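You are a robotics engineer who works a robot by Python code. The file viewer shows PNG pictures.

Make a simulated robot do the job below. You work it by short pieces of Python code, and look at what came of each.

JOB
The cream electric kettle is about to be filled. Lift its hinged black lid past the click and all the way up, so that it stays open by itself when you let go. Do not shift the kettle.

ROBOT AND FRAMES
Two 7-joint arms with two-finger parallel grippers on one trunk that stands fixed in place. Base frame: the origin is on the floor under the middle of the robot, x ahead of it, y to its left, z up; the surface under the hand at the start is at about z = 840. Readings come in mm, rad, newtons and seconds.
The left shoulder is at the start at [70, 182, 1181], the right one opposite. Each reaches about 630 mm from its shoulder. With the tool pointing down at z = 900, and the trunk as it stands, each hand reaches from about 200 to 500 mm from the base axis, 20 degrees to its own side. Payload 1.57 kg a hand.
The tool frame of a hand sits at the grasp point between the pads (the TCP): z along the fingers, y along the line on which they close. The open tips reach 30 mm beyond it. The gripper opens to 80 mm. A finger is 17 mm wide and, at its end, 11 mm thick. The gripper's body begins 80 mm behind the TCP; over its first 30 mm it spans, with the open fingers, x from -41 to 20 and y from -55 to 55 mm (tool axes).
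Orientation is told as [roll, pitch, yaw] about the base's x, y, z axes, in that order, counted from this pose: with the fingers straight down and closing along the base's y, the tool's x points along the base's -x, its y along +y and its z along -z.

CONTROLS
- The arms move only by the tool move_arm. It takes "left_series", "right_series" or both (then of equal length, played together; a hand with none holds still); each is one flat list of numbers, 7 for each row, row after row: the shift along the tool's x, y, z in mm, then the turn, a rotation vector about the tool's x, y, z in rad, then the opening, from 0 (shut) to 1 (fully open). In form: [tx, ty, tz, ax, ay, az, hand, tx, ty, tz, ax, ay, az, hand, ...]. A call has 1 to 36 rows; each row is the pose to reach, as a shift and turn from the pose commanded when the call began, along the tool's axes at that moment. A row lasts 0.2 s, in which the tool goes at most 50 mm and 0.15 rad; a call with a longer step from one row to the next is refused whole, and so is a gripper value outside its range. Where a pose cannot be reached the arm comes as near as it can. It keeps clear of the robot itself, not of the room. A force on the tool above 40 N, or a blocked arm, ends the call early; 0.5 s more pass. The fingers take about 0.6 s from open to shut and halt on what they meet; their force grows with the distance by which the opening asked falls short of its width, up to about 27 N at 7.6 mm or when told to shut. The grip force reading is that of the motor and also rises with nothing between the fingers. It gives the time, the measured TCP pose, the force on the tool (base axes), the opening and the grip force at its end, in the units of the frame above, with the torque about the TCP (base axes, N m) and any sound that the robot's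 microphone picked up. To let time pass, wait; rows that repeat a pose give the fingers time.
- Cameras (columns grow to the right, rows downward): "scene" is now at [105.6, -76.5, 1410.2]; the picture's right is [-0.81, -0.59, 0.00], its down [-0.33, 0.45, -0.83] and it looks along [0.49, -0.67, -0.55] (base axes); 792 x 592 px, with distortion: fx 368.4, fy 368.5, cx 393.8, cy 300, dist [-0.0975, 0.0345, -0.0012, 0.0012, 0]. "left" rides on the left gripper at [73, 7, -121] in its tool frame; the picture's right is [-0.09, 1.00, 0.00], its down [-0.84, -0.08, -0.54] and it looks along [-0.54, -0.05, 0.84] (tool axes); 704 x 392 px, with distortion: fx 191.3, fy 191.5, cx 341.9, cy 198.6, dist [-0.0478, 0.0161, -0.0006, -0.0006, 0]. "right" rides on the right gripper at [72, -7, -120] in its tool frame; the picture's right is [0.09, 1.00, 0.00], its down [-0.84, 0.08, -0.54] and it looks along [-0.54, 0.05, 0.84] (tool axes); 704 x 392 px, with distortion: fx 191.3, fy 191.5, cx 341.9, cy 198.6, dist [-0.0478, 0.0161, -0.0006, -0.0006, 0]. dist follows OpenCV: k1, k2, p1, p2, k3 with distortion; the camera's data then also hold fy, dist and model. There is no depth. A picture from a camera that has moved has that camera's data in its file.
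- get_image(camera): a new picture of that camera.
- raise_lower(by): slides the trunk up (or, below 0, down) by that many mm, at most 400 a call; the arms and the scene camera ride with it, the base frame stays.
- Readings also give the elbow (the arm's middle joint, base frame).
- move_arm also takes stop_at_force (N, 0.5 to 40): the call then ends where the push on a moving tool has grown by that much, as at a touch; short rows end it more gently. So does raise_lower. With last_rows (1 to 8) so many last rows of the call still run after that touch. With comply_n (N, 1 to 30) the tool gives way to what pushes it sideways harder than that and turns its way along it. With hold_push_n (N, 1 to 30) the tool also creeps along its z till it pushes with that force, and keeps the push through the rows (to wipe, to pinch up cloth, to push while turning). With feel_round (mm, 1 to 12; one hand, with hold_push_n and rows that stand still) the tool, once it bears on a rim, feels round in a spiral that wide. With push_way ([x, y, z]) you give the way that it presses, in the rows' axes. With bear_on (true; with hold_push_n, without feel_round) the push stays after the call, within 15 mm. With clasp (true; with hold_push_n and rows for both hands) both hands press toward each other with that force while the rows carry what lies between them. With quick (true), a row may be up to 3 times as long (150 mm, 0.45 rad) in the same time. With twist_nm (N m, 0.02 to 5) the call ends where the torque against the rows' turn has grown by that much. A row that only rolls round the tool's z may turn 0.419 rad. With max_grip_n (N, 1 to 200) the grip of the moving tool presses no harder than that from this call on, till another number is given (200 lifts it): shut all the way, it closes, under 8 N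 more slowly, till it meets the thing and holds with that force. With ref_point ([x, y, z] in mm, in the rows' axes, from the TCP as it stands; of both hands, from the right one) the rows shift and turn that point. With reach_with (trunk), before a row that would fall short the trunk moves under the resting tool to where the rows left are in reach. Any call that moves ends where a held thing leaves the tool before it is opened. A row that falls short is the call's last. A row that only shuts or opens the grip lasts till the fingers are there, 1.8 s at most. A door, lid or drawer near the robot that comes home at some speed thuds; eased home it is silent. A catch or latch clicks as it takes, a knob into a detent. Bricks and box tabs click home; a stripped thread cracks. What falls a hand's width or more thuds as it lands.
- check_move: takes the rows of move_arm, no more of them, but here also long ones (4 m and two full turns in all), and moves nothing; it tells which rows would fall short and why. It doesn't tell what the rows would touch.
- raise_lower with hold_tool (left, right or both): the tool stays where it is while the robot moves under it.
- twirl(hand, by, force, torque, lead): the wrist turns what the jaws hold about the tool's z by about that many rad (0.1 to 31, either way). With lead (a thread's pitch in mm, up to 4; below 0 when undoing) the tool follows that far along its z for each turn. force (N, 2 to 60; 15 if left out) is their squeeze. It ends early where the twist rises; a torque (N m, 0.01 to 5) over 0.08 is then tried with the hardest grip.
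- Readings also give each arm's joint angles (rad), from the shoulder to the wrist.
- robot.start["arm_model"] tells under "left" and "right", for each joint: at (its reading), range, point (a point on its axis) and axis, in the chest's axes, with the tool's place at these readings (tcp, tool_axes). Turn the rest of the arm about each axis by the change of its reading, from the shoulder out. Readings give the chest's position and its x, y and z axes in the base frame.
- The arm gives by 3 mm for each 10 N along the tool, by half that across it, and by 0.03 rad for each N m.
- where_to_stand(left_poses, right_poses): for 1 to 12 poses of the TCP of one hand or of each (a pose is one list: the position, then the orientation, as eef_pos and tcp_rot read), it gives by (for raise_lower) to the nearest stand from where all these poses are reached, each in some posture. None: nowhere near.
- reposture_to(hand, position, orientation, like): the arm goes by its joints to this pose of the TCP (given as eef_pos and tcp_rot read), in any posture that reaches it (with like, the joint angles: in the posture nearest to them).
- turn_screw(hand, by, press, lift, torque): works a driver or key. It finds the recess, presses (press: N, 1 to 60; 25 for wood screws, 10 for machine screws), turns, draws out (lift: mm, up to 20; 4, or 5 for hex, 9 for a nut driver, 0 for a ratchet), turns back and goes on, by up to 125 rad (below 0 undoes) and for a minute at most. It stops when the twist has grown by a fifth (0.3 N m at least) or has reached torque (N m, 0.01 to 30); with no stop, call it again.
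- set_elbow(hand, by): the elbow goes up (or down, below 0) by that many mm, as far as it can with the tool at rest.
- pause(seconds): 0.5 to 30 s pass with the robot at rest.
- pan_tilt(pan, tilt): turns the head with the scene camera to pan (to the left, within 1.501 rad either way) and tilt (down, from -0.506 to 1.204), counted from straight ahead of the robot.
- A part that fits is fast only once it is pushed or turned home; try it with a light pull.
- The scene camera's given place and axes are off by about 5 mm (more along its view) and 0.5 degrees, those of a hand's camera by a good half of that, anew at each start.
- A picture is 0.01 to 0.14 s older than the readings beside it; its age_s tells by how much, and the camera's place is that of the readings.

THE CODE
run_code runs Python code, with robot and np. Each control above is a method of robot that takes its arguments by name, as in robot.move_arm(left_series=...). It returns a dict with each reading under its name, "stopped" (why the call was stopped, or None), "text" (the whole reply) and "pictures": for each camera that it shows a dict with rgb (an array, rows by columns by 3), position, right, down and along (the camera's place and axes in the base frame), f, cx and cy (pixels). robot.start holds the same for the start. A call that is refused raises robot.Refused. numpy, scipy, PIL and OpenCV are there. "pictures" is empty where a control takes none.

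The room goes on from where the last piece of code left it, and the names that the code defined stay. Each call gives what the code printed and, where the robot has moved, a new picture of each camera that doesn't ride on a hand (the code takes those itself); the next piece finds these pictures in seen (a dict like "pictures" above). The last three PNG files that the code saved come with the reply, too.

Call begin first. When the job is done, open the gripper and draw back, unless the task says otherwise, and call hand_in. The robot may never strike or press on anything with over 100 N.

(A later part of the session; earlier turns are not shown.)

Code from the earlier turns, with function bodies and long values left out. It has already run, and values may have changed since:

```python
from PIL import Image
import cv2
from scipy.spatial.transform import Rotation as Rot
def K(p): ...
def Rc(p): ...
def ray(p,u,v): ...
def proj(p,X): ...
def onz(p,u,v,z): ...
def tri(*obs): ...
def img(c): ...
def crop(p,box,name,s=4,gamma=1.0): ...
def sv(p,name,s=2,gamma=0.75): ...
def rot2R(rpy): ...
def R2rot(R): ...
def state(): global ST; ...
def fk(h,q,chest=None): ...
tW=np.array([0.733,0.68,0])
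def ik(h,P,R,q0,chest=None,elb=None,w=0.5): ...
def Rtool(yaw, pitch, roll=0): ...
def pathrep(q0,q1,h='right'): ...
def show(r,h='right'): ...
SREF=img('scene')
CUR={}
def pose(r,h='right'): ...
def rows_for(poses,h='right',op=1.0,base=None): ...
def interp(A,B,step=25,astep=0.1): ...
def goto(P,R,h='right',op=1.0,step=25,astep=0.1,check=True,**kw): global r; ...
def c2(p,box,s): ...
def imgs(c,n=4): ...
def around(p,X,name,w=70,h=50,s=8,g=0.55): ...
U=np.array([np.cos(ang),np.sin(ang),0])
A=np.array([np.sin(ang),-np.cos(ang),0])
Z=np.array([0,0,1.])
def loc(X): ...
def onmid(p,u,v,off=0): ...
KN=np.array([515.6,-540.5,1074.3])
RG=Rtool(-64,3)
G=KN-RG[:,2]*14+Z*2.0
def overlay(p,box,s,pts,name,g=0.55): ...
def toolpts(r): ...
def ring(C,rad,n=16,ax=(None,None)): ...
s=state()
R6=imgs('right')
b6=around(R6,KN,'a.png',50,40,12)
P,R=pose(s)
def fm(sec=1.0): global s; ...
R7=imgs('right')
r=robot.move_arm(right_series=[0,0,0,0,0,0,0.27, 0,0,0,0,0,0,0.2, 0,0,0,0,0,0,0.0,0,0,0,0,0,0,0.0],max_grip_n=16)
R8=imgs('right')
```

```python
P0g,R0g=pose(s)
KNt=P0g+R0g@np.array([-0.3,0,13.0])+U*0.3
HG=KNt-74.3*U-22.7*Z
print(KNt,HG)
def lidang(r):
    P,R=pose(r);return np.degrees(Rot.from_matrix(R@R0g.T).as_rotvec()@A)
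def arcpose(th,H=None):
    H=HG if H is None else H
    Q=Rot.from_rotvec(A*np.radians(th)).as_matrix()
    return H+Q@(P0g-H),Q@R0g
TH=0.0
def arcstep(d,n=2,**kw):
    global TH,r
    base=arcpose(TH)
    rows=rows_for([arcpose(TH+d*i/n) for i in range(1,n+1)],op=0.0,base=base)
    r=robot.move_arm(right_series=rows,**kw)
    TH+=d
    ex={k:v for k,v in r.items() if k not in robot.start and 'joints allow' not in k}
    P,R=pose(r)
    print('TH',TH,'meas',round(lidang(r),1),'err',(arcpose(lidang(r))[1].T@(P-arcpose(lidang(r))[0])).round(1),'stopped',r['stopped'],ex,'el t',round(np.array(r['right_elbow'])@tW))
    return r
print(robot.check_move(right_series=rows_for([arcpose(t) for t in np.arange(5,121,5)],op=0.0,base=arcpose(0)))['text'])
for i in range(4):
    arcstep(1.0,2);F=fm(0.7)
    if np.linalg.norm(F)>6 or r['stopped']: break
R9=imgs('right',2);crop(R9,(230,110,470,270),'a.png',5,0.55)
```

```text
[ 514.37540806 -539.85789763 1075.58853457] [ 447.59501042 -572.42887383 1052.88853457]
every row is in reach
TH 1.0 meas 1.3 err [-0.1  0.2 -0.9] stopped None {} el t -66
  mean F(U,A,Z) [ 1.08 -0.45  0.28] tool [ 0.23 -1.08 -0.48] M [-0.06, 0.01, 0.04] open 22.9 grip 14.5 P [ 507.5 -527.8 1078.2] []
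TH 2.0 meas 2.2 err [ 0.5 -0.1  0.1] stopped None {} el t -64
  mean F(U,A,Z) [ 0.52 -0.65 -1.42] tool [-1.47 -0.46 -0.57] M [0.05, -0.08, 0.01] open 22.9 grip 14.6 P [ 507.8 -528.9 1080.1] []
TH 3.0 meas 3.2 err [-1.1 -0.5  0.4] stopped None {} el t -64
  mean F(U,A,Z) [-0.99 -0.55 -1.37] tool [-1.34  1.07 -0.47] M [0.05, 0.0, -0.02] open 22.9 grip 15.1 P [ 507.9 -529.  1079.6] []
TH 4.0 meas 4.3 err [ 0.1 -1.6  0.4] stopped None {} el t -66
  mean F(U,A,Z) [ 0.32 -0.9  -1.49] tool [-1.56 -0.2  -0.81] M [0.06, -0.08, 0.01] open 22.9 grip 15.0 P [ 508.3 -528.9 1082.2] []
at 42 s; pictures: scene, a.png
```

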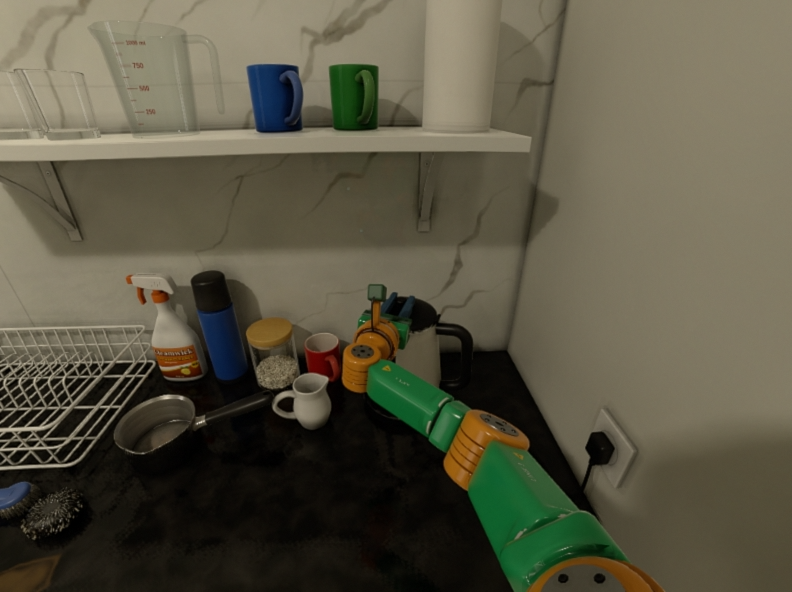

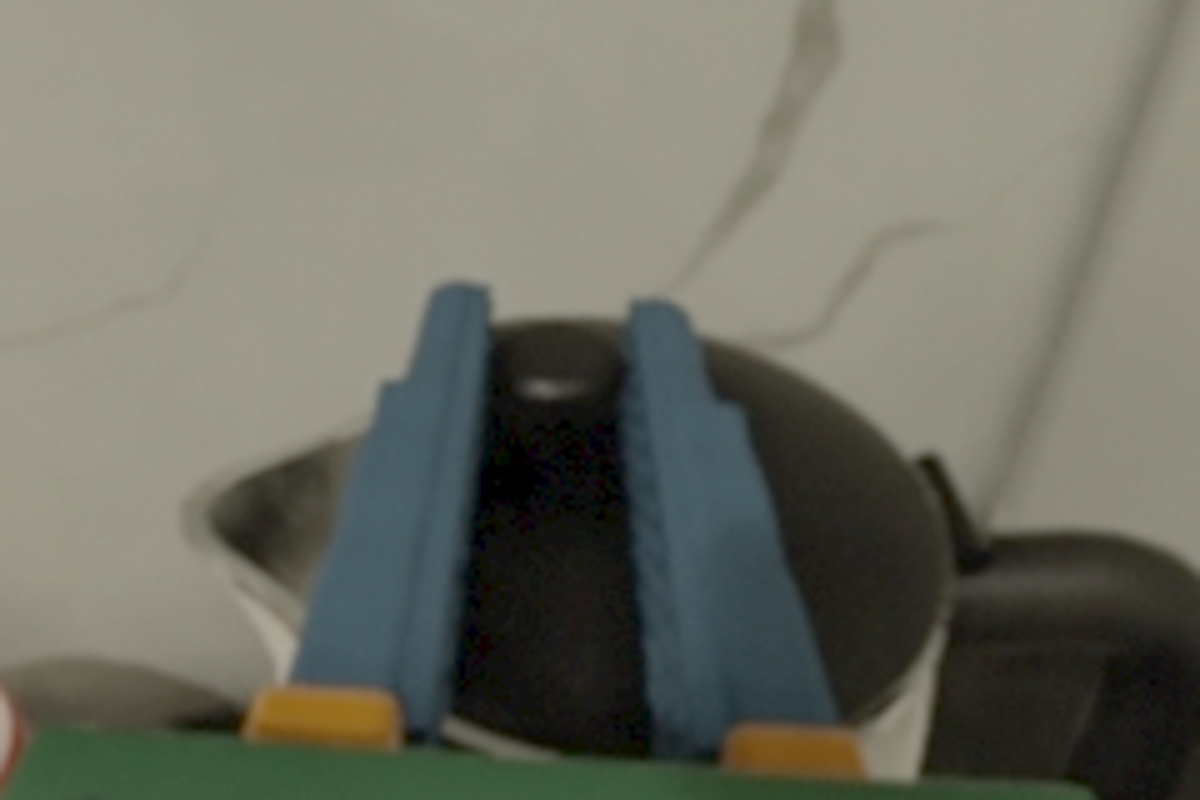

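```python
for i in range(8):
    arcstep(2.0,2);F=fm(0.7)
    if np.linalg.norm(F)>5 or r['stopped']: break
print(r['text'])
R9=imgs('right',2);crop(R9,(230,110,470,270),'a.png',5,0.55)
S=imgs('scene',2);crop(S,(340,270,500,440),'b.png',6,0.6)
```

```text
TH 6.0 meas 6.4 err [-0.7  0.3 -0.1] stopped None {} el t -67
  mean F(U,A,Z) [ 1.18 -0.03  0.66] tool [ 0.53 -1.24 -0.06] M [-0.05, 0.05, 0.08] open 22.9 grip 14.7 P [ 505.5 -529.5 1083.6] []
TH 8.0 meas 8.4 err [-0.7 -0.9  0.2] stopped None {} el t -70
  mean F(U,A,Z) [ 1.53 -0.39 -0.28] tool [-0.51 -1.47 -0.37] M [0.04, -0.03, 0.05] open 22.9 grip 14.7 P [ 505.7 -530.  1086.6] []
TH 10.0 meas 10.3 err [ 0.4  2.5 -0.1] stopped None {} el t -75
  mean F(U,A,Z) [ 1.69 -0.33 -0.29] tool [-0.61 -1.61 -0.3 ] M [0.0, -0.04, 0.0] open 22.9 grip 14.5 P [ 501.4 -531.5 1089.5] []
TH 12.0 meas 12.2 err [-1.3  1.2 -0.4] stopped None {} el t -75
  mean F(U,A,Z) [ 1.92 -0.47  1.22] tool [ 0.76 -2.13 -0.51] M [0.0, 0.07, 0.01] open 22.9 grip 15.0 P [ 501.4 -531.2 1090.2] []
TH 14.0 meas 14.0 err [ 0.3 -0.4  0.1] stopped None {} el t -78
  mean F(U,A,Z) [ 1.96 -0.35  0.62] tool [ 0.11 -2.05 -0.35] M [0.03, -0.06, 0.0] open 22.9 grip 15.1 P [ 501.6 -531.7 1094.1] []
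TH 16.0 meas 16.0 err [-0.  -0.2 -0.2] stopped None {} el t -82
  mean F(U,A,Z) [ 2.2  -0.22  0.91] tool [ 0.26 -2.36 -0.23] M [-0.01, 0.0, 0.04] open 22.9 grip 14.7 P [ 500.  -532.3 1096.1] []
TH 18.0 meas 18.2 err [-1.1  0.6 -0. ] stopped None {} el t -85
  mean F(U,A,Z) [2.43 0.06 1.5 ] tool [ 0.67 -2.78  0.02] M [0.0, 0.0, 0.02] open 22.9 grip 14.6 P [ 498.3 -533.2 1097.3] []
TH 20.0 meas 20.1 err [-0.6  0.3  0.6] stopped None {} el t -86
  mean F(U,A,Z) [ 1.31 -0.52  0.62] tool [ 0.11 -1.44 -0.53] M [-0.04, -0.05, 0.11] open 22.9 grip 14.9 P [ 497.3 -534.4 1099.9] []
time_s: 53.3
left_eef_pos: [247.4, 71.1, 1199.8]
left_tcp_rot: [0.0, 0.003, 0.001]
left_contact_force: [-0.3, 0.3, 0.4]
left_moment: [0.0, -0.01, 0.01]
left_opening: 80.0
left_grip_force: 0.2
left_joint angles: [2.435, 0.459, -1.499, 1.737, -0.703, 1.838, -1.709]
left_elbow: [200.0, 258.5, 1342.1]
right_eef_pos: [497.3, -534.4, 1099.9]
right_tcp_rot: [-1.409, 1.216, 0.625]
right_contact_force: [0.5, 1.9, 0.1]
right_moment: [0.06, -0.09, 0.04]
right_opening: 22.9
right_grip_force: 14.8
right_joint angles: [0.834, 0.846, -0.572, 1.183, -0.456, -1.161, -1.414]
right_elbow: [197.9, -339.1, 1095.4]
right joints allow a turn about the tool's z of: [5.061, -1.92]
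trunk travel left (down, up): [-819.0, 121.0]
chest position: [3.2, -1.1, 1184.3]
chest axes: [[1.0, 0.0, -0.0029], [0.0, 1.0, 0.0008], [0.0029, -0.0008, 1.0]]
head pan, tilt: [-0.848, 0.497]
at 54 s; pictures: scene, a.png, b.png
```

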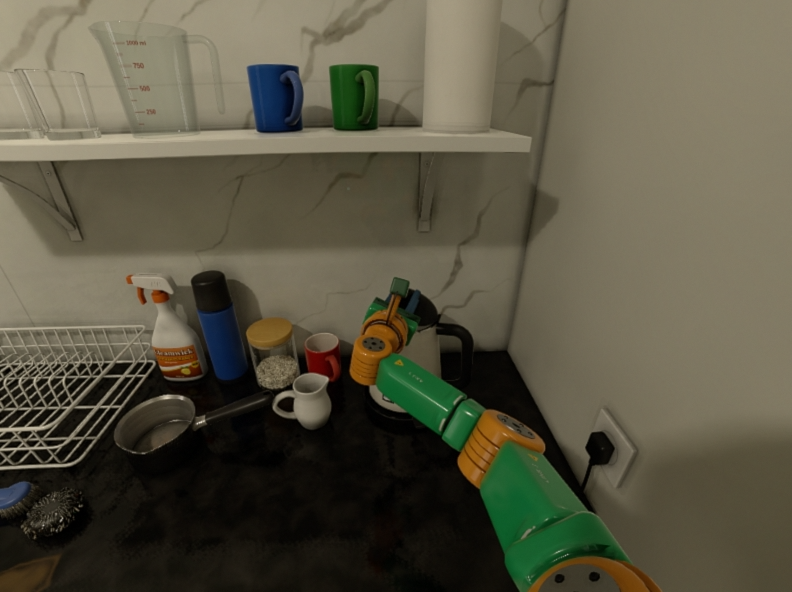

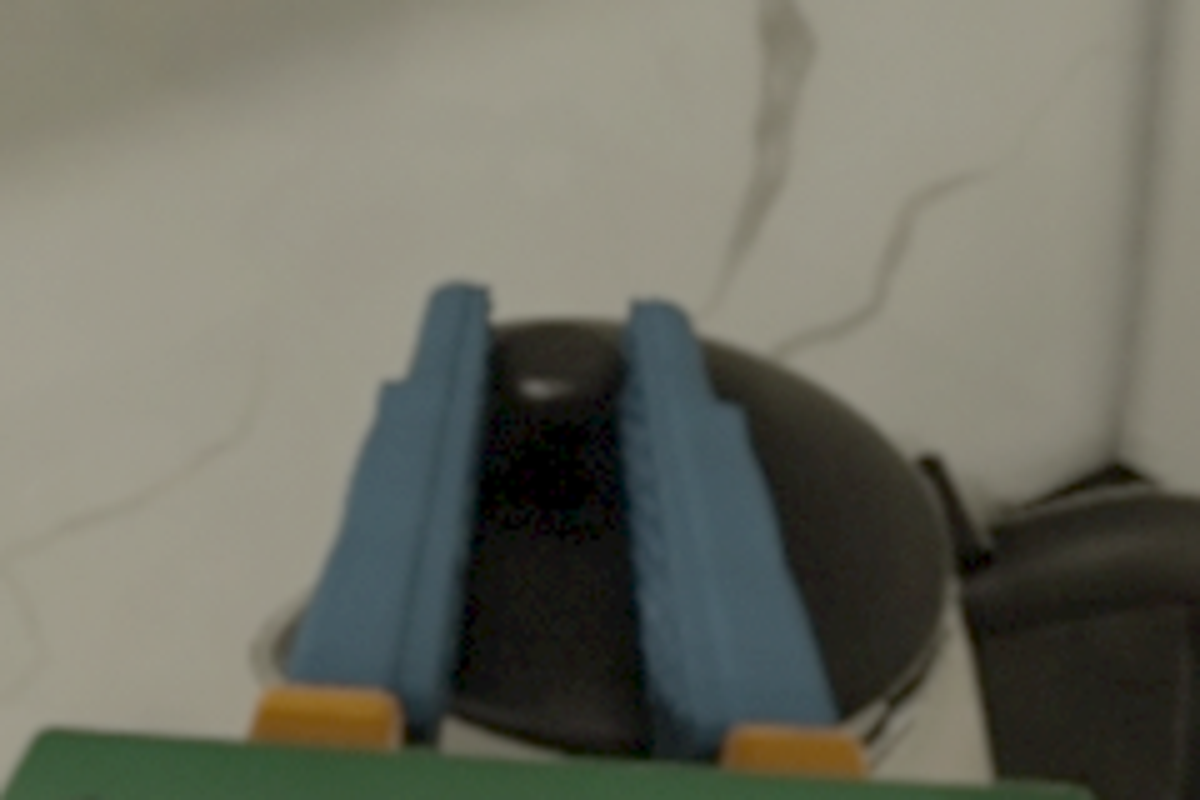

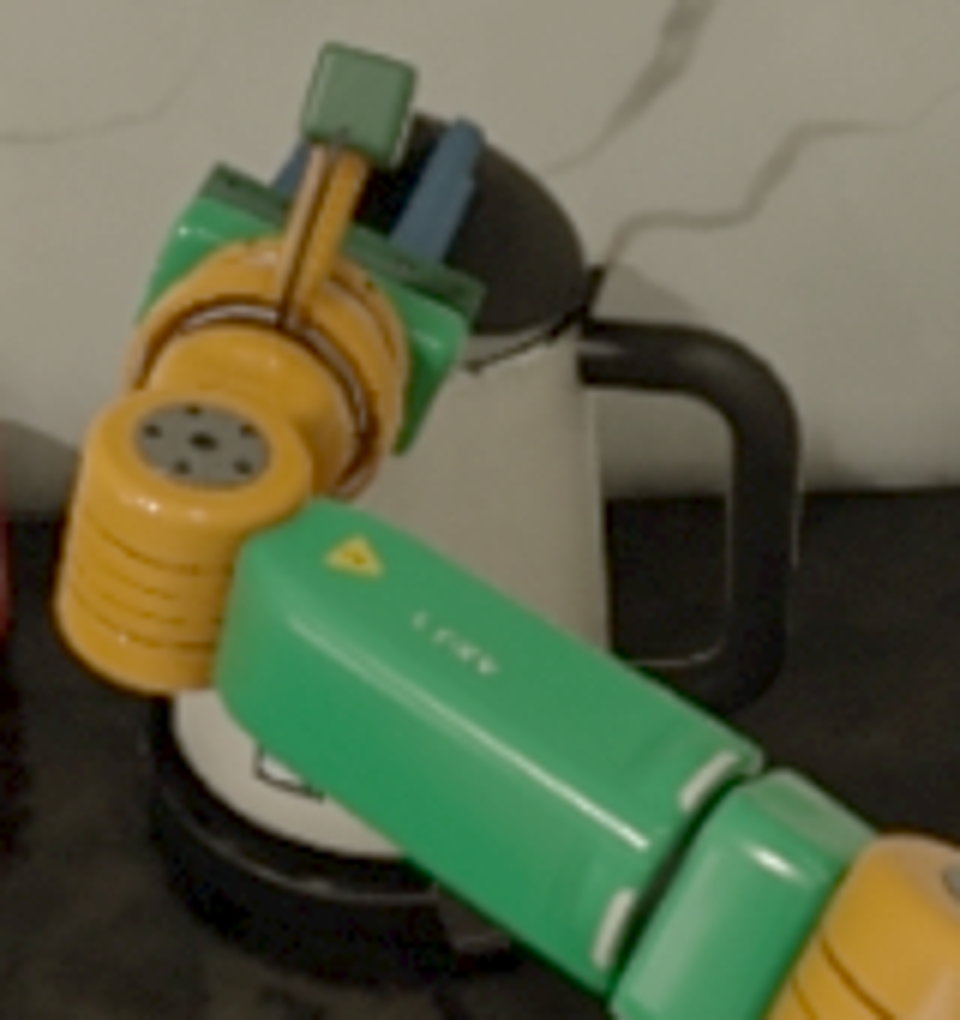

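```python
def radtan(th):
    Q=Rot.from_rotvec(A*np.radians(th)).as_matrix();er=Q@(KNt-HG);er/=np.linalg.norm(er);return er,np.cross(A,er)
CORR=np.zeros(3)
def arcfb(d,F,n=2,gain=0.25,**kw):
    global TH,r,CORR
    er,et=radtan(TH)
    c=gain*((F@er)*er+(F@A)*A); c=c*min(1,0.8/max(1e-6,np.linalg.norm(c)))
    base=arcpose(TH)
    ps=[arcpose(TH+d*i/n) for i in range(1,n+1)]
    r=robot.move_arm(right_series=rows_for([(p+c,R) for p,R in ps],op=0.0,base=base),**kw)
    TH+=d;CORR+=c
    ex={k:v for k,v in r.items() if k not in robot.start and 'joints allow' not in k and 'mean' not in k}
    s_=robot.pause(seconds=0.7);F=np.array(s_['right_mean force']);er,et=radtan(TH)
    ex.update({k:v for k,v in s_.items() if k not in robot.start and 'mean' not in k})
    CUR['right']=pose(s_)
    print('TH',TH,'meas',round(lidang(s_),1),'F rad/tan/ax',np.round([F@er,F@et,F@A],2),'M',round(np.array(s_['right_moment'])@A,2),'corr',np.round([CORR@U,CORR@A,CORR[2]],1),'open',s_['right_opening'],r['stopped'],ex,'el t',round(np.array(r['right_elbow'])@tW))
    return F
while TH<64:
    F=arcfb(4.0,F)
    if np.linalg.norm(F)>3.5 or r['stopped'] or np.array(r['right_elbow'])@tW<-190: break
R9=imgs('right',2);sv(R9,'a.png')
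S=imgs('scene',2);crop(S,(340,270,500,440),'b.png',6,0.6)
```

```text
TH 24.0 meas 24.0 F rad/tan/ax [ 1.74 -0.77 -0.14] M 0.01 corr [ 0.3 -0.1  0.2] open 22.9 None {} el t -88
TH 28.0 meas 28.1 F rad/tan/ax [ 0.73 -1.82 -0.67] M 0.08 corr [ 0.6 -0.2  0.5] open 22.9 None {} el t -94
TH 32.0 meas 32.2 F rad/tan/ax [ 1.92 -0.55 -0.18] M 0.01 corr [ 0.7 -0.3  0.6] open 22.9 None {} el t -97
TH 36.0 meas 36.3 F rad/tan/ax [-0.32 -0.34  0.26] M -0.0 corr [ 1.1 -0.4  1. ] open 22.9 None {} el t -101
TH 40.0 meas 40.2 F rad/tan/ax [-0.13 -0.2   0.98] M 0.04 corr [ 1.  -0.3  0.9] open 22.9 None {} el t -106
TH 44.0 meas 44.3 F rad/tan/ax [-0.87 -0.89 -1.01] M 0.07 corr [ 1.  -0.1  0.9] open 22.9 None {} el t -110
TH 48.0 meas 48.2 F rad/tan/ax [ 1.89 -0.53 -0.3 ] M 0.04 corr [ 0.9 -0.3  0.7] open 22.9 None {} el t -115
TH 52.0 meas 52.1 F rad/tan/ax [ 0.72 -1.12  0.17] M 0.09 corr [ 1.1 -0.4  1.1] open 22.9 None {} el t -120
TH 56.0 meas 56.1 F rad/tan/ax [-1.62 -1.62 -1.34] M 0.12 corr [ 1.2 -0.4  1.3] open 22.9 None {} el t -126
TH 60.0 meas 60.0 F rad/tan/ax [ 0.96 -0.84 -0.34] M 0.02 corr [ 1.  -0.7  0.9] open 22.9 None {} el t -131
TH 64.0 meas 64.3 F rad/tan/ax [ 0.96  0.24 -0.75] M -0.0 corr [ 1.1 -0.8  1.2] open 22.9 None {} el t -138
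at 70 s; pictures: scene, a.png, b.png
```

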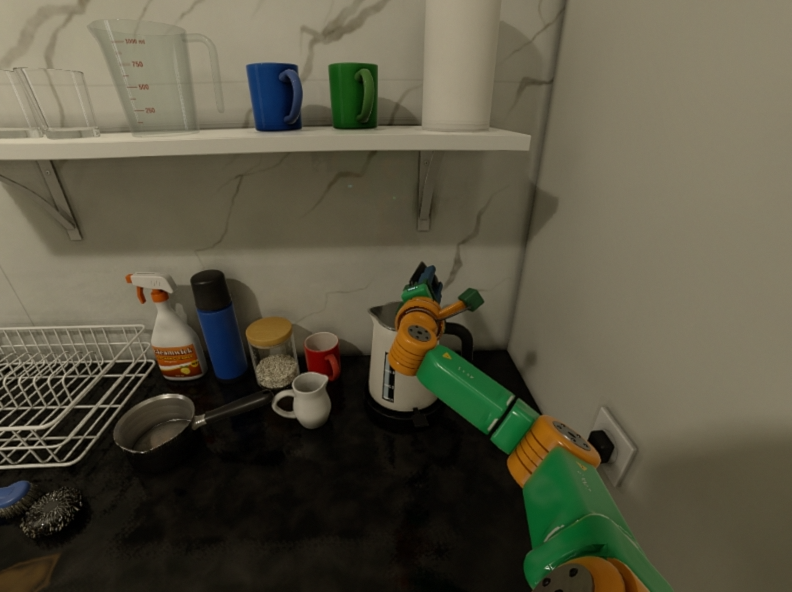

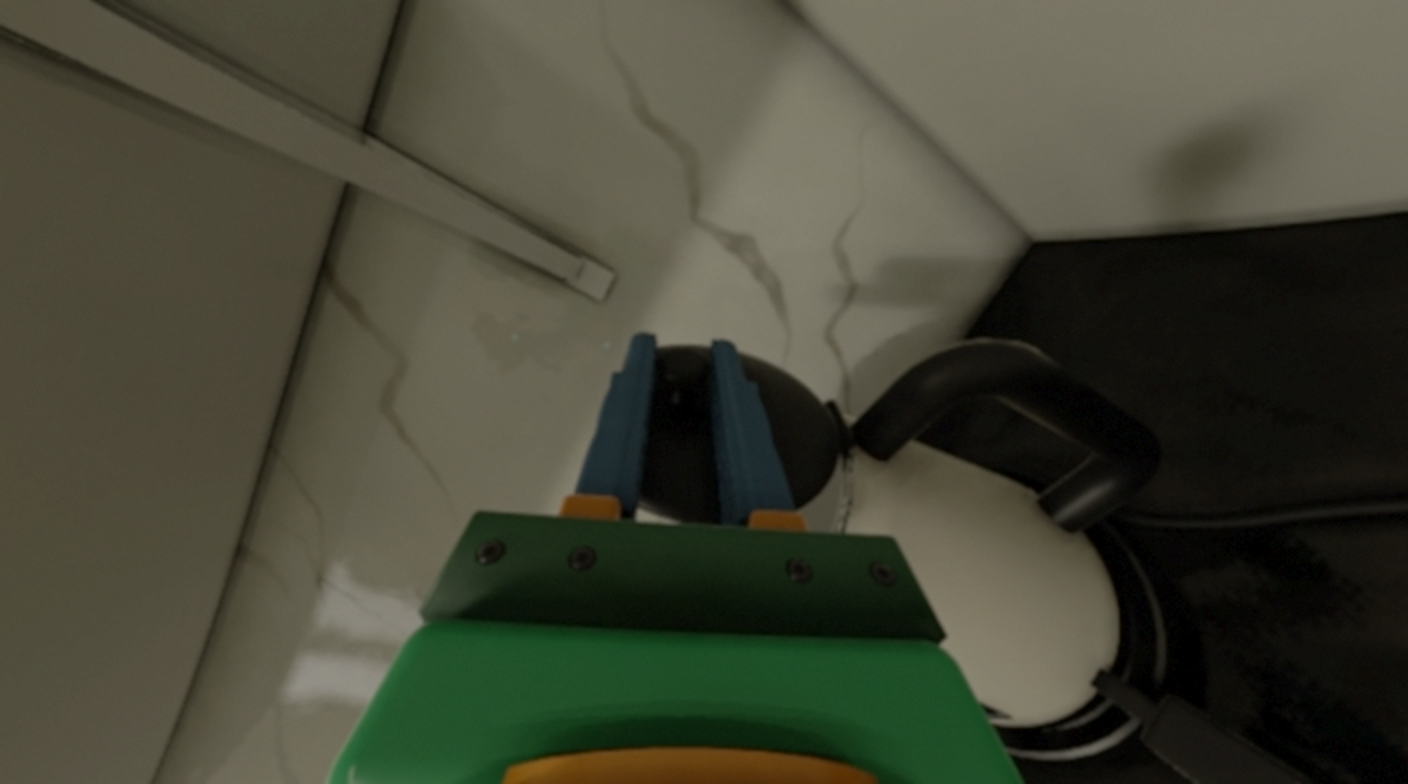

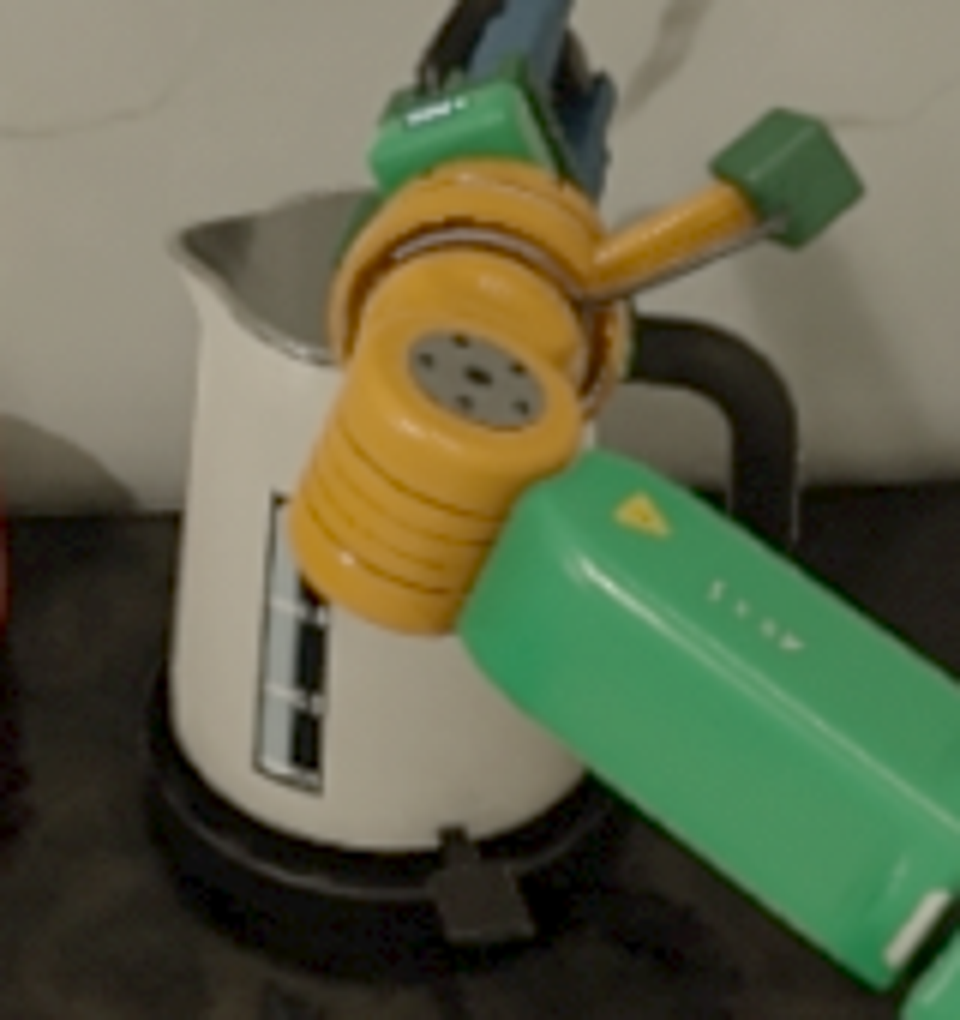

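```python
def shift(a,b,box,m=6):
    x0,y0,x1,y1=box
    ga=cv2.cvtColor(a['rgb'],cv2.COLOR_RGB2GRAY).astype(np.float32);gb=cv2.cvtColor(b['rgb'],cv2.COLOR_RGB2GRAY).astype(np.float32)
    k=6
    T=cv2.resize(ga[y0:y1,x0:x1],None,fx=k,fy=k,interpolation=cv2.INTER_CUBIC);I=cv2.resize(gb[y0-m:y1+m,x0-m:x1+m],None,fx=k,fy=k,interpolation=cv2.INTER_CUBIC)
    res=cv2.matchTemplate(I,T,cv2.TM_CCOEFF_NORMED);_,mx,_,l=cv2.minMaxLoc(res)
    return np.array(l)/k-m
def kettle_shift():
    S=img('scene');bg=shift(SREF,S,(270,335,345,425))
    return 'spout',(shift(SREF,S,(362,304,379,335))-bg).round(2),'base',(shift(SREF,S,(362,385,410,415))-bg).round(2)
def tau(n=4):
    Fs=[];Ms=[]
    for i in range(n):
        s_=robot.pause(seconds=0.5);Fs.append(s_['right_mean force']);Ms.append(s_['right_moment'])
    P,R=pose(s_);F=np.mean(Fs,0);M=np.mean(Ms,0)
    return (M+np.cross((P-HG)/1000,F))@A,F
print(kettle_shift(),tau())
while TH<84:
    F=arcfb(2.0,F,gain=0.15)
    t_,F=tau(3);ks=kettle_shift();print('    tau',round(t_,3),ks)
    if t_<-0.13 or np.linalg.norm(F)>3.5 or r['stopped'] or np.abs(ks[1]).max()>0.9 or np.abs(ks[3]).max()>0.7: break
R9=imgs('right',2);sv(R9,'a.png')
```

```text
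('spout', array([ 0.5 , -0.33]), 'base', array([ 0.5 , -0.17])) (np.float64(-0.013427502833709795), array([-0.27  ,  0.5475,  0.95  ]))
TH 66.0 meas 66.1 F rad/tan/ax [ 1.01 -0.26 -0.79] M 0.05 corr [ 1.1 -0.9  1.3] open 22.9 None {} el t -140
    tau -0.018 ('spout', array([ 0.33, -0.17]), 'base', array([0.5, 0. ]))
TH 68.0 meas 68.2 F rad/tan/ax [ 0.3  -0.5  -0.73] M 0.02 corr [ 1.1 -0.9  1.4] open 22.9 None {} el t -142
    tau -0.028 ('spout', array([ 0.33, -0.17]), 'base', array([0.5, 0. ]))
TH 70.0 meas 70.2 F rad/tan/ax [-0.51 -0.78 -0.45] M 0.08 corr [ 1.1 -1.   1.5] open 22.9 None {} el t -144
    tau -0.002 ('spout', array([ 0.67, -0.33]), 'base', array([ 0.67, -0.17]))
TH 72.0 meas 72.3 F rad/tan/ax [-1.03 -1.58 -0.32] M 0.11 corr [ 1.1 -1.1  1.4] open 22.9 None {} el t -147
    tau 0.01 ('spout', array([ 0.67, -0.33]), 'base', array([ 0.67, -0.17]))
TH 74.0 meas 74.3 F rad/tan/ax [ 2.52 -0.78  2.12] M 0.07 corr [ 1.1 -1.1  1.3] open 22.9 None {} el t -150
    tau 0.019 ('spout', array([ 0.5 , -0.33]), 'base', array([0.67, 0.  ]))
TH 76.0 meas 76.1 F rad/tan/ax [ 2.31 -0.02  0.72] M 0.05 corr [ 1.1 -0.8  1.7] open 22.9 None {} el t -149
    tau -0.01 ('spout', array([ 0.5 , -0.33]), 'base', array([ 0.5 , -0.17]))
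TH 78.0 meas 78.2 F rad/tan/ax [-0.96  0.33 -2.12] M -0.04 corr [ 1.1 -0.7  2. ] open 22.9 None {} el t -153
    tau 0.029 ('spout', array([ 0.67, -0.33]), 'base', array([ 0.83, -0.17]))
at 93 s; pictures: scene, a.png
```

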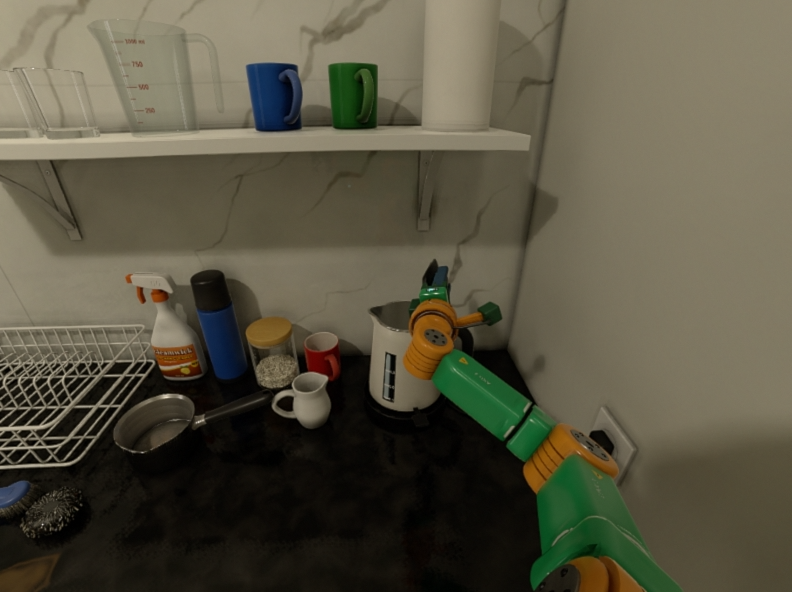

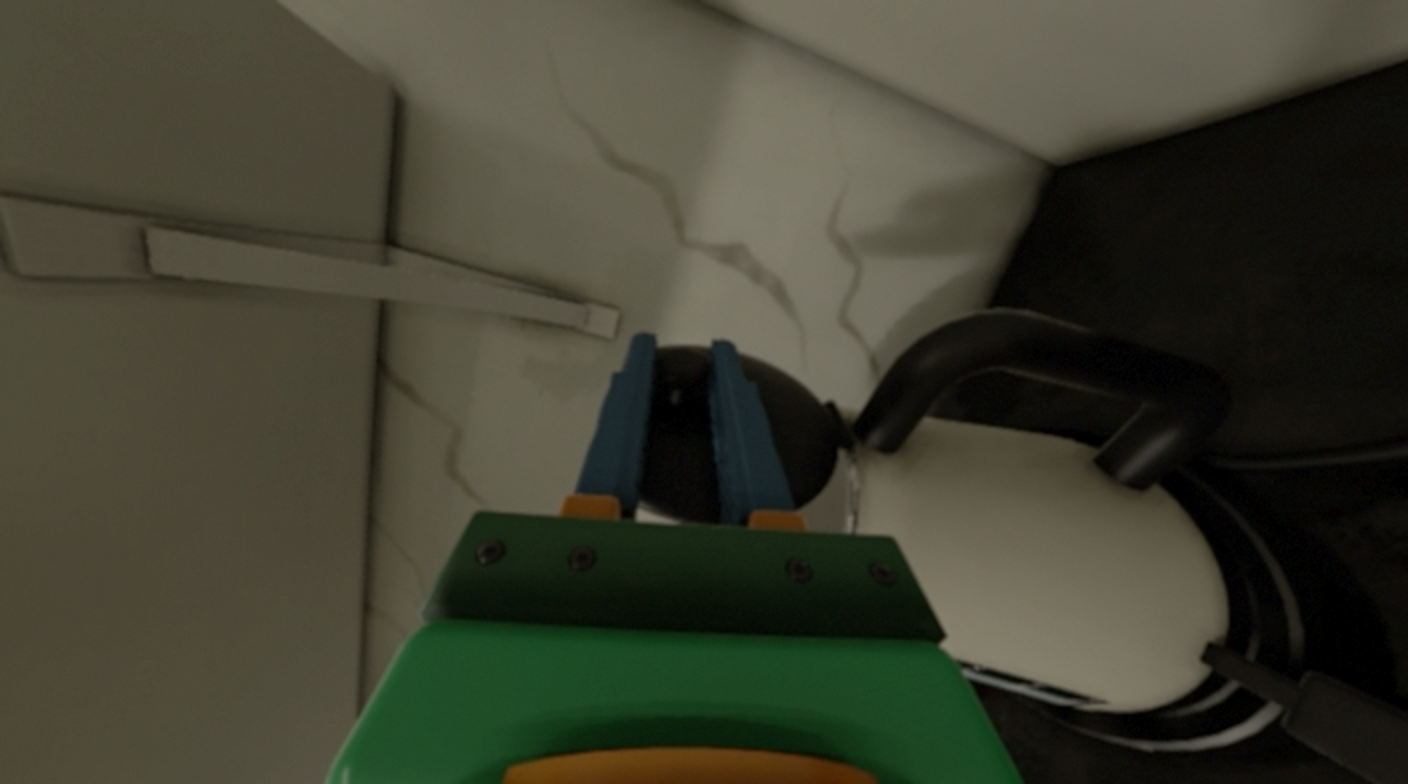

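```python
while TH<104:
    F=arcfb(2.0,F,gain=0.12)
    t_,F=tau(3);ks=kettle_shift();print('    tau',round(t_,3),ks)
    if t_<-0.09 or np.linalg.norm(F)>4 or r['stopped'] or np.abs(ks[1]).max()>1.4 or np.abs(ks[3]).max()>1.4 or np.array(r['right_elbow'])@tW<-200: break
R9=imgs('right',2);sv(R9,'a.png')
```

```text
TH 80.0 meas 80.2 F rad/tan/ax [-1.94  0.2  -0.75] M 0.0 corr [ 1.1 -1.   1.9] open 22.9 None {} el t -157
    tau 0.018 ('spout', array([ 0.67, -0.33]), 'base', array([ 0.83, -0.17]))
TH 82.0 meas 82.2 F rad/tan/ax [ 2.51 -1.03  0.38] M -0.11 corr [ 1.1 -1.   1.7] open 22.9 None {} el t -156
    tau -0.179 ('spout', array([ 0.83, -0.17]), 'base', array([1., 0.]))
at 99 s; pictures: scene, a.png
```

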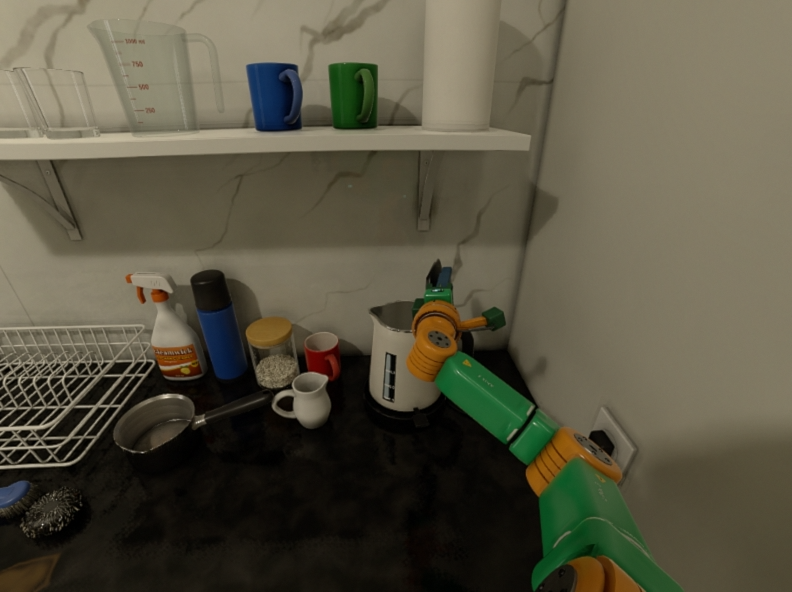

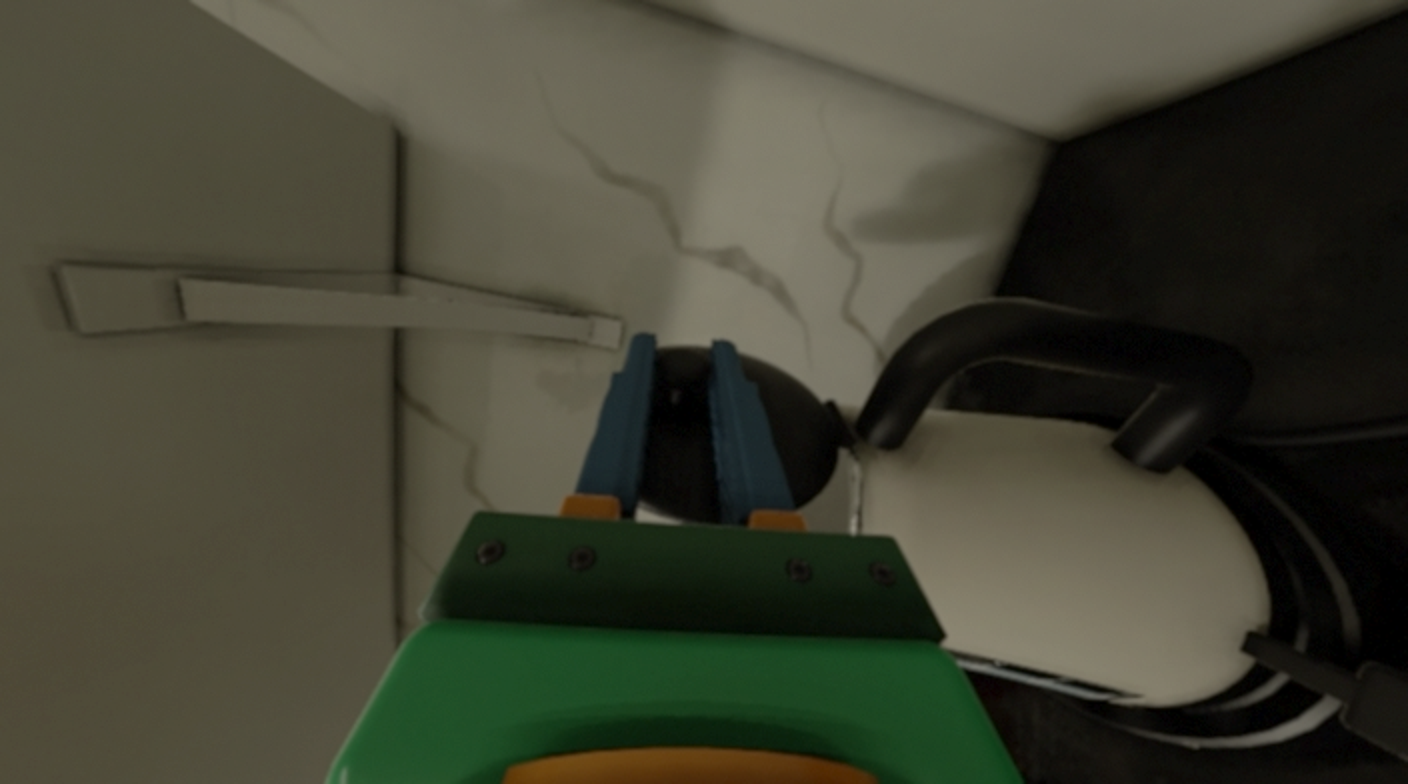

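```python
print(r['text'][-400:])
t_,F=tau(6);print(t_,F)
for i in range(2):
    F=arcfb(0.7,F,gain=0.12)
    t_,F=tau(4);ks=kettle_shift();print('    tau',round(t_,3),ks)
    if t_<-0.33 or np.linalg.norm(F)>4.5: break
```

```text
2.9
right_grip_force: 15.1
right_joint angles: [0.349, 1.035, -0.047, 1.585, -0.36, -1.129, -0.489]
right_elbow: [128.4, -367.2, 1082.2]
right joints allow a turn about the tool's z of: [6.283, -2.967]
trunk travel left (down, up): [-819.0, 121.0]
chest position: [2.8, -0.9, 1181.1]
chest axes: [[1.0, 0.0001, -0.0021], [-0.0001, 1.0, 0.0011], [0.0021, -0.0011, 1.0]]
head pan, tilt: [-0.848, 0.497]
-0.1729344229768113 [ 0.88       -0.57833333  2.745     ]
TH 82.7 meas 82.6 F rad/tan/ax [ 1.91 -1.11 -0.94] M -0.12 corr [ 1.1 -0.9  2. ] open 22.9 None {} el t -157
    tau -0.176 ('spout', array([0.83, 0.  ]), 'base', array([0.83, 0.  ]))
TH 83.4 meas 83.4 F rad/tan/ax [ 2.62 -1.7   0.91] M -0.05 corr [ 1.  -1.   2.2] open 22.9 None {} el t -160
    tau -0.171 ('spout', array([ 1.33, -0.33]), 'base', array([1., 0.]))
at 109 s; pictures: scene
```

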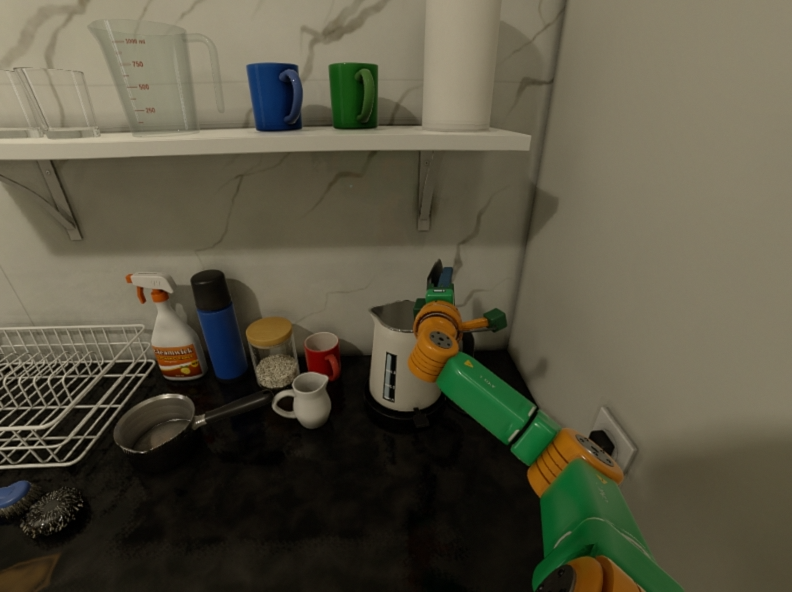

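```python
R10=imgs('right',4)
for nm,p in (('82',R9),('83.4',R10)):
    print(nm,'hinge vs closed',shift(R8,p,(400,196,420,212)),'lid near edge',shift(R8,p,(392,235,410,255)),'lid far edge',shift(R8,p,(380,172,405,195)),'fingers',shift(R8,p,(275,240,310,262)))
for nm,box in dict(hinge=(408,197,424,225),lidnear=(392,235,415,258),lidfar=(380,172,405,195),handle=(545,195,600,245),switch=(610,305,670,350),bracket=(280,150,315,180),corner=(510,55,550,90)).items():
    print(nm,shift(R9,R10,box,9).round(2))
crop(R10,(290,140,500,290),'a.png',6,0.55);crop(R9,(290,140,500,290),'b.png',6,0.55)
S=imgs('scene',3);crop(S,(350,245,510,440),'c.png',6,0.6)
```

```text
82 hinge vs closed [-0.33333333 -1.        ] lid near edge [ 0.16666667 -0.5       ] lid far edge [-0.16666667 -0.83333333] fingers [-1.83333333  0.83333333]
83.4 hinge vs closed [ 0.5 -2. ] lid near edge [ 0.16666667 -0.66666667] lid far edge [ 1.33333333 -1.16666667] fingers [-1.83333333  0.83333333]
hinge [ 0.83 -1.17]
lidnear [ 0.17 -0.17]
lidfar [ 1.17 -0.5 ]
handle [ 3.33 -2.83]
switch [ 6.17 -1.83]
bracket [0.33 1.33]
corner [ 0.5 -4. ]
at 109 s; pictures: a.png, b.png, c.png
```

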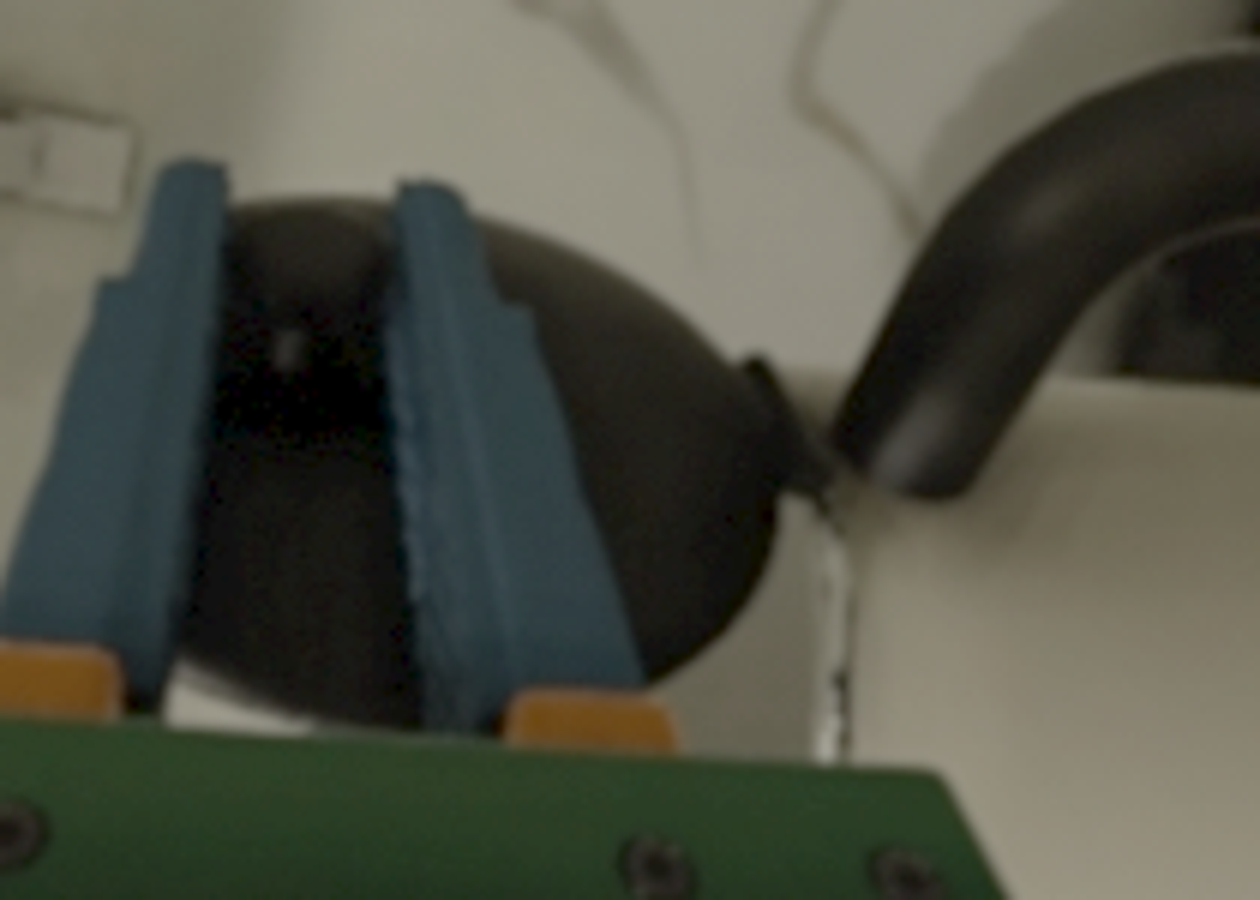

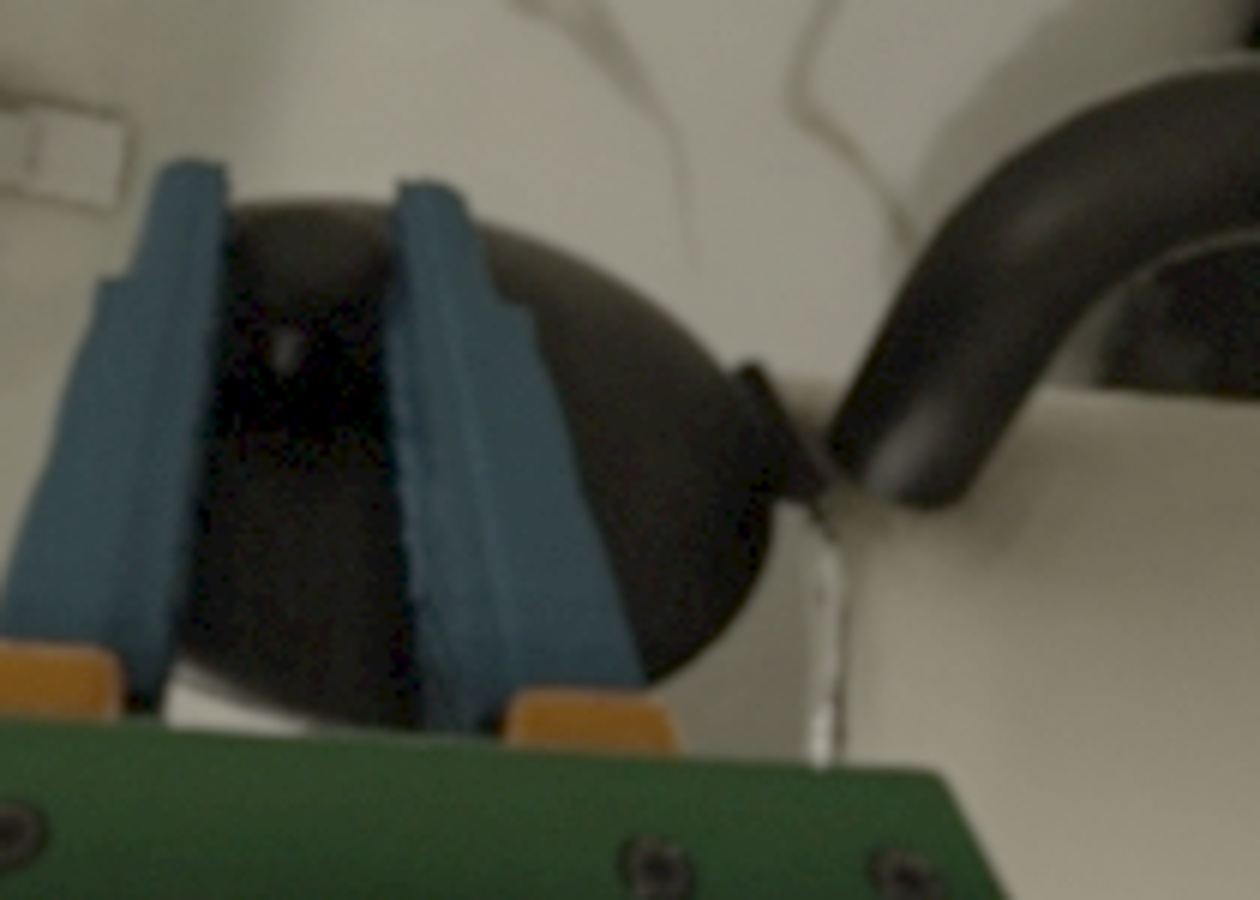

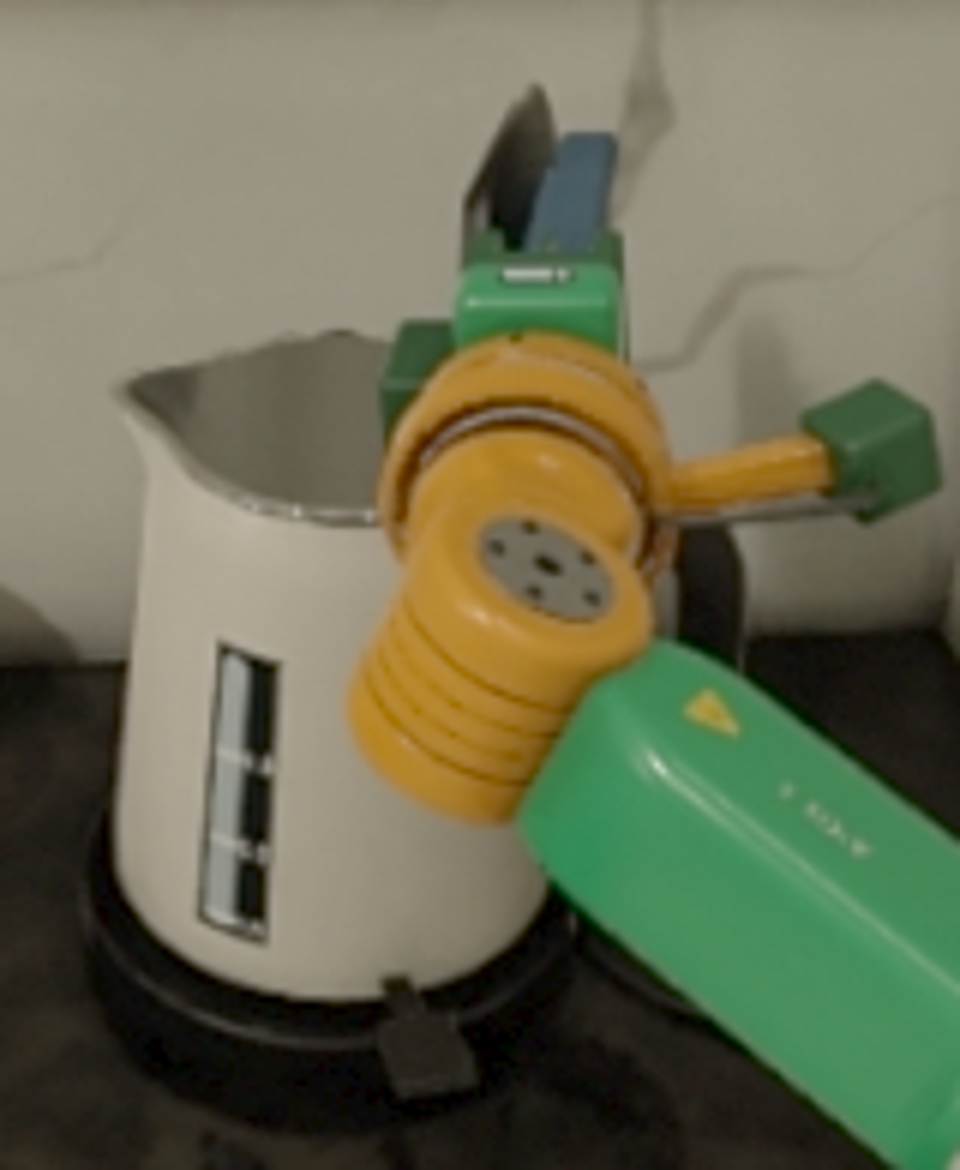

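```python
F=arcfb(-1.0,F,gain=0.12)
t_,F=tau(3);print(round(t_,3),F,kettle_shift())
r=robot.move_arm(right_series=[0,0,0,0,0,0,0.28, 0,0,0,0,0,0,0.34, 0,0,0,0,0,0,0.42, 0,0,0,0,0,0,0.5, 0,0,0,0,0,0,0.5]);show(r)
F=fm(2);print(kettle_shift())
R11=imgs('right',3);crop(R11,(270,140,500,290),'a.png',6,0.55)
print('lid edges vs held',shift(R9,R11,(392,235,415,258)),shift(R9,R11,(408,197,424,225)))
S=imgs('scene',3);crop(S,(350,245,510,440),'c.png',6,0.6)
```

```text
TH 82.4 meas 82.8 F rad/tan/ax [-0.66 -1.02 -0.06] M 0.06 corr [ 1.  -0.9  2.5] open 22.9 None {} el t -153
-0.029 [ 0.96        0.90333333 -0.71      ] ('spout', array([ 1.17, -0.33]), 'base', array([ 1.17, -0.17]))
t 113.3 stopped None pos [428.3, -566.6, 1132.3] rot [-1.557, 0.128, 0.509] F [0.4, 0.0, 0.1] M [0.03, 0.0, 0.0] open 40.4 grip 0.0 q [0.349, 1.033, -0.044, 1.59, -0.354, -1.134, -0.489] el [127.6, -370.1, 1080.9] chest [2.3, -1.9, 1179.8]
{'left_mean force': [0.06, 0.1, -0.1], 'right_mean force': [0.12, 0.08, -0.24], "right joints allow a turn about the tool's z of": [6.283, -2.967]}
  mean F(U,A,Z) [0.11 0.18 0.06] tool [-0.1  -0.08  0.18] M [-0.01, 0.0, -0.03] open 40.4 grip 0.1 P [ 428.3 -566.6 1132.4] []
('spout', array([ 0.83, -0.33]), 'base', array([ 1.  , -0.17]))
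lid edges vs held [ 4.83333333 -6.        ] [ 0.         -0.83333333]
at 115 s; pictures: scene, a.png, c.png
```

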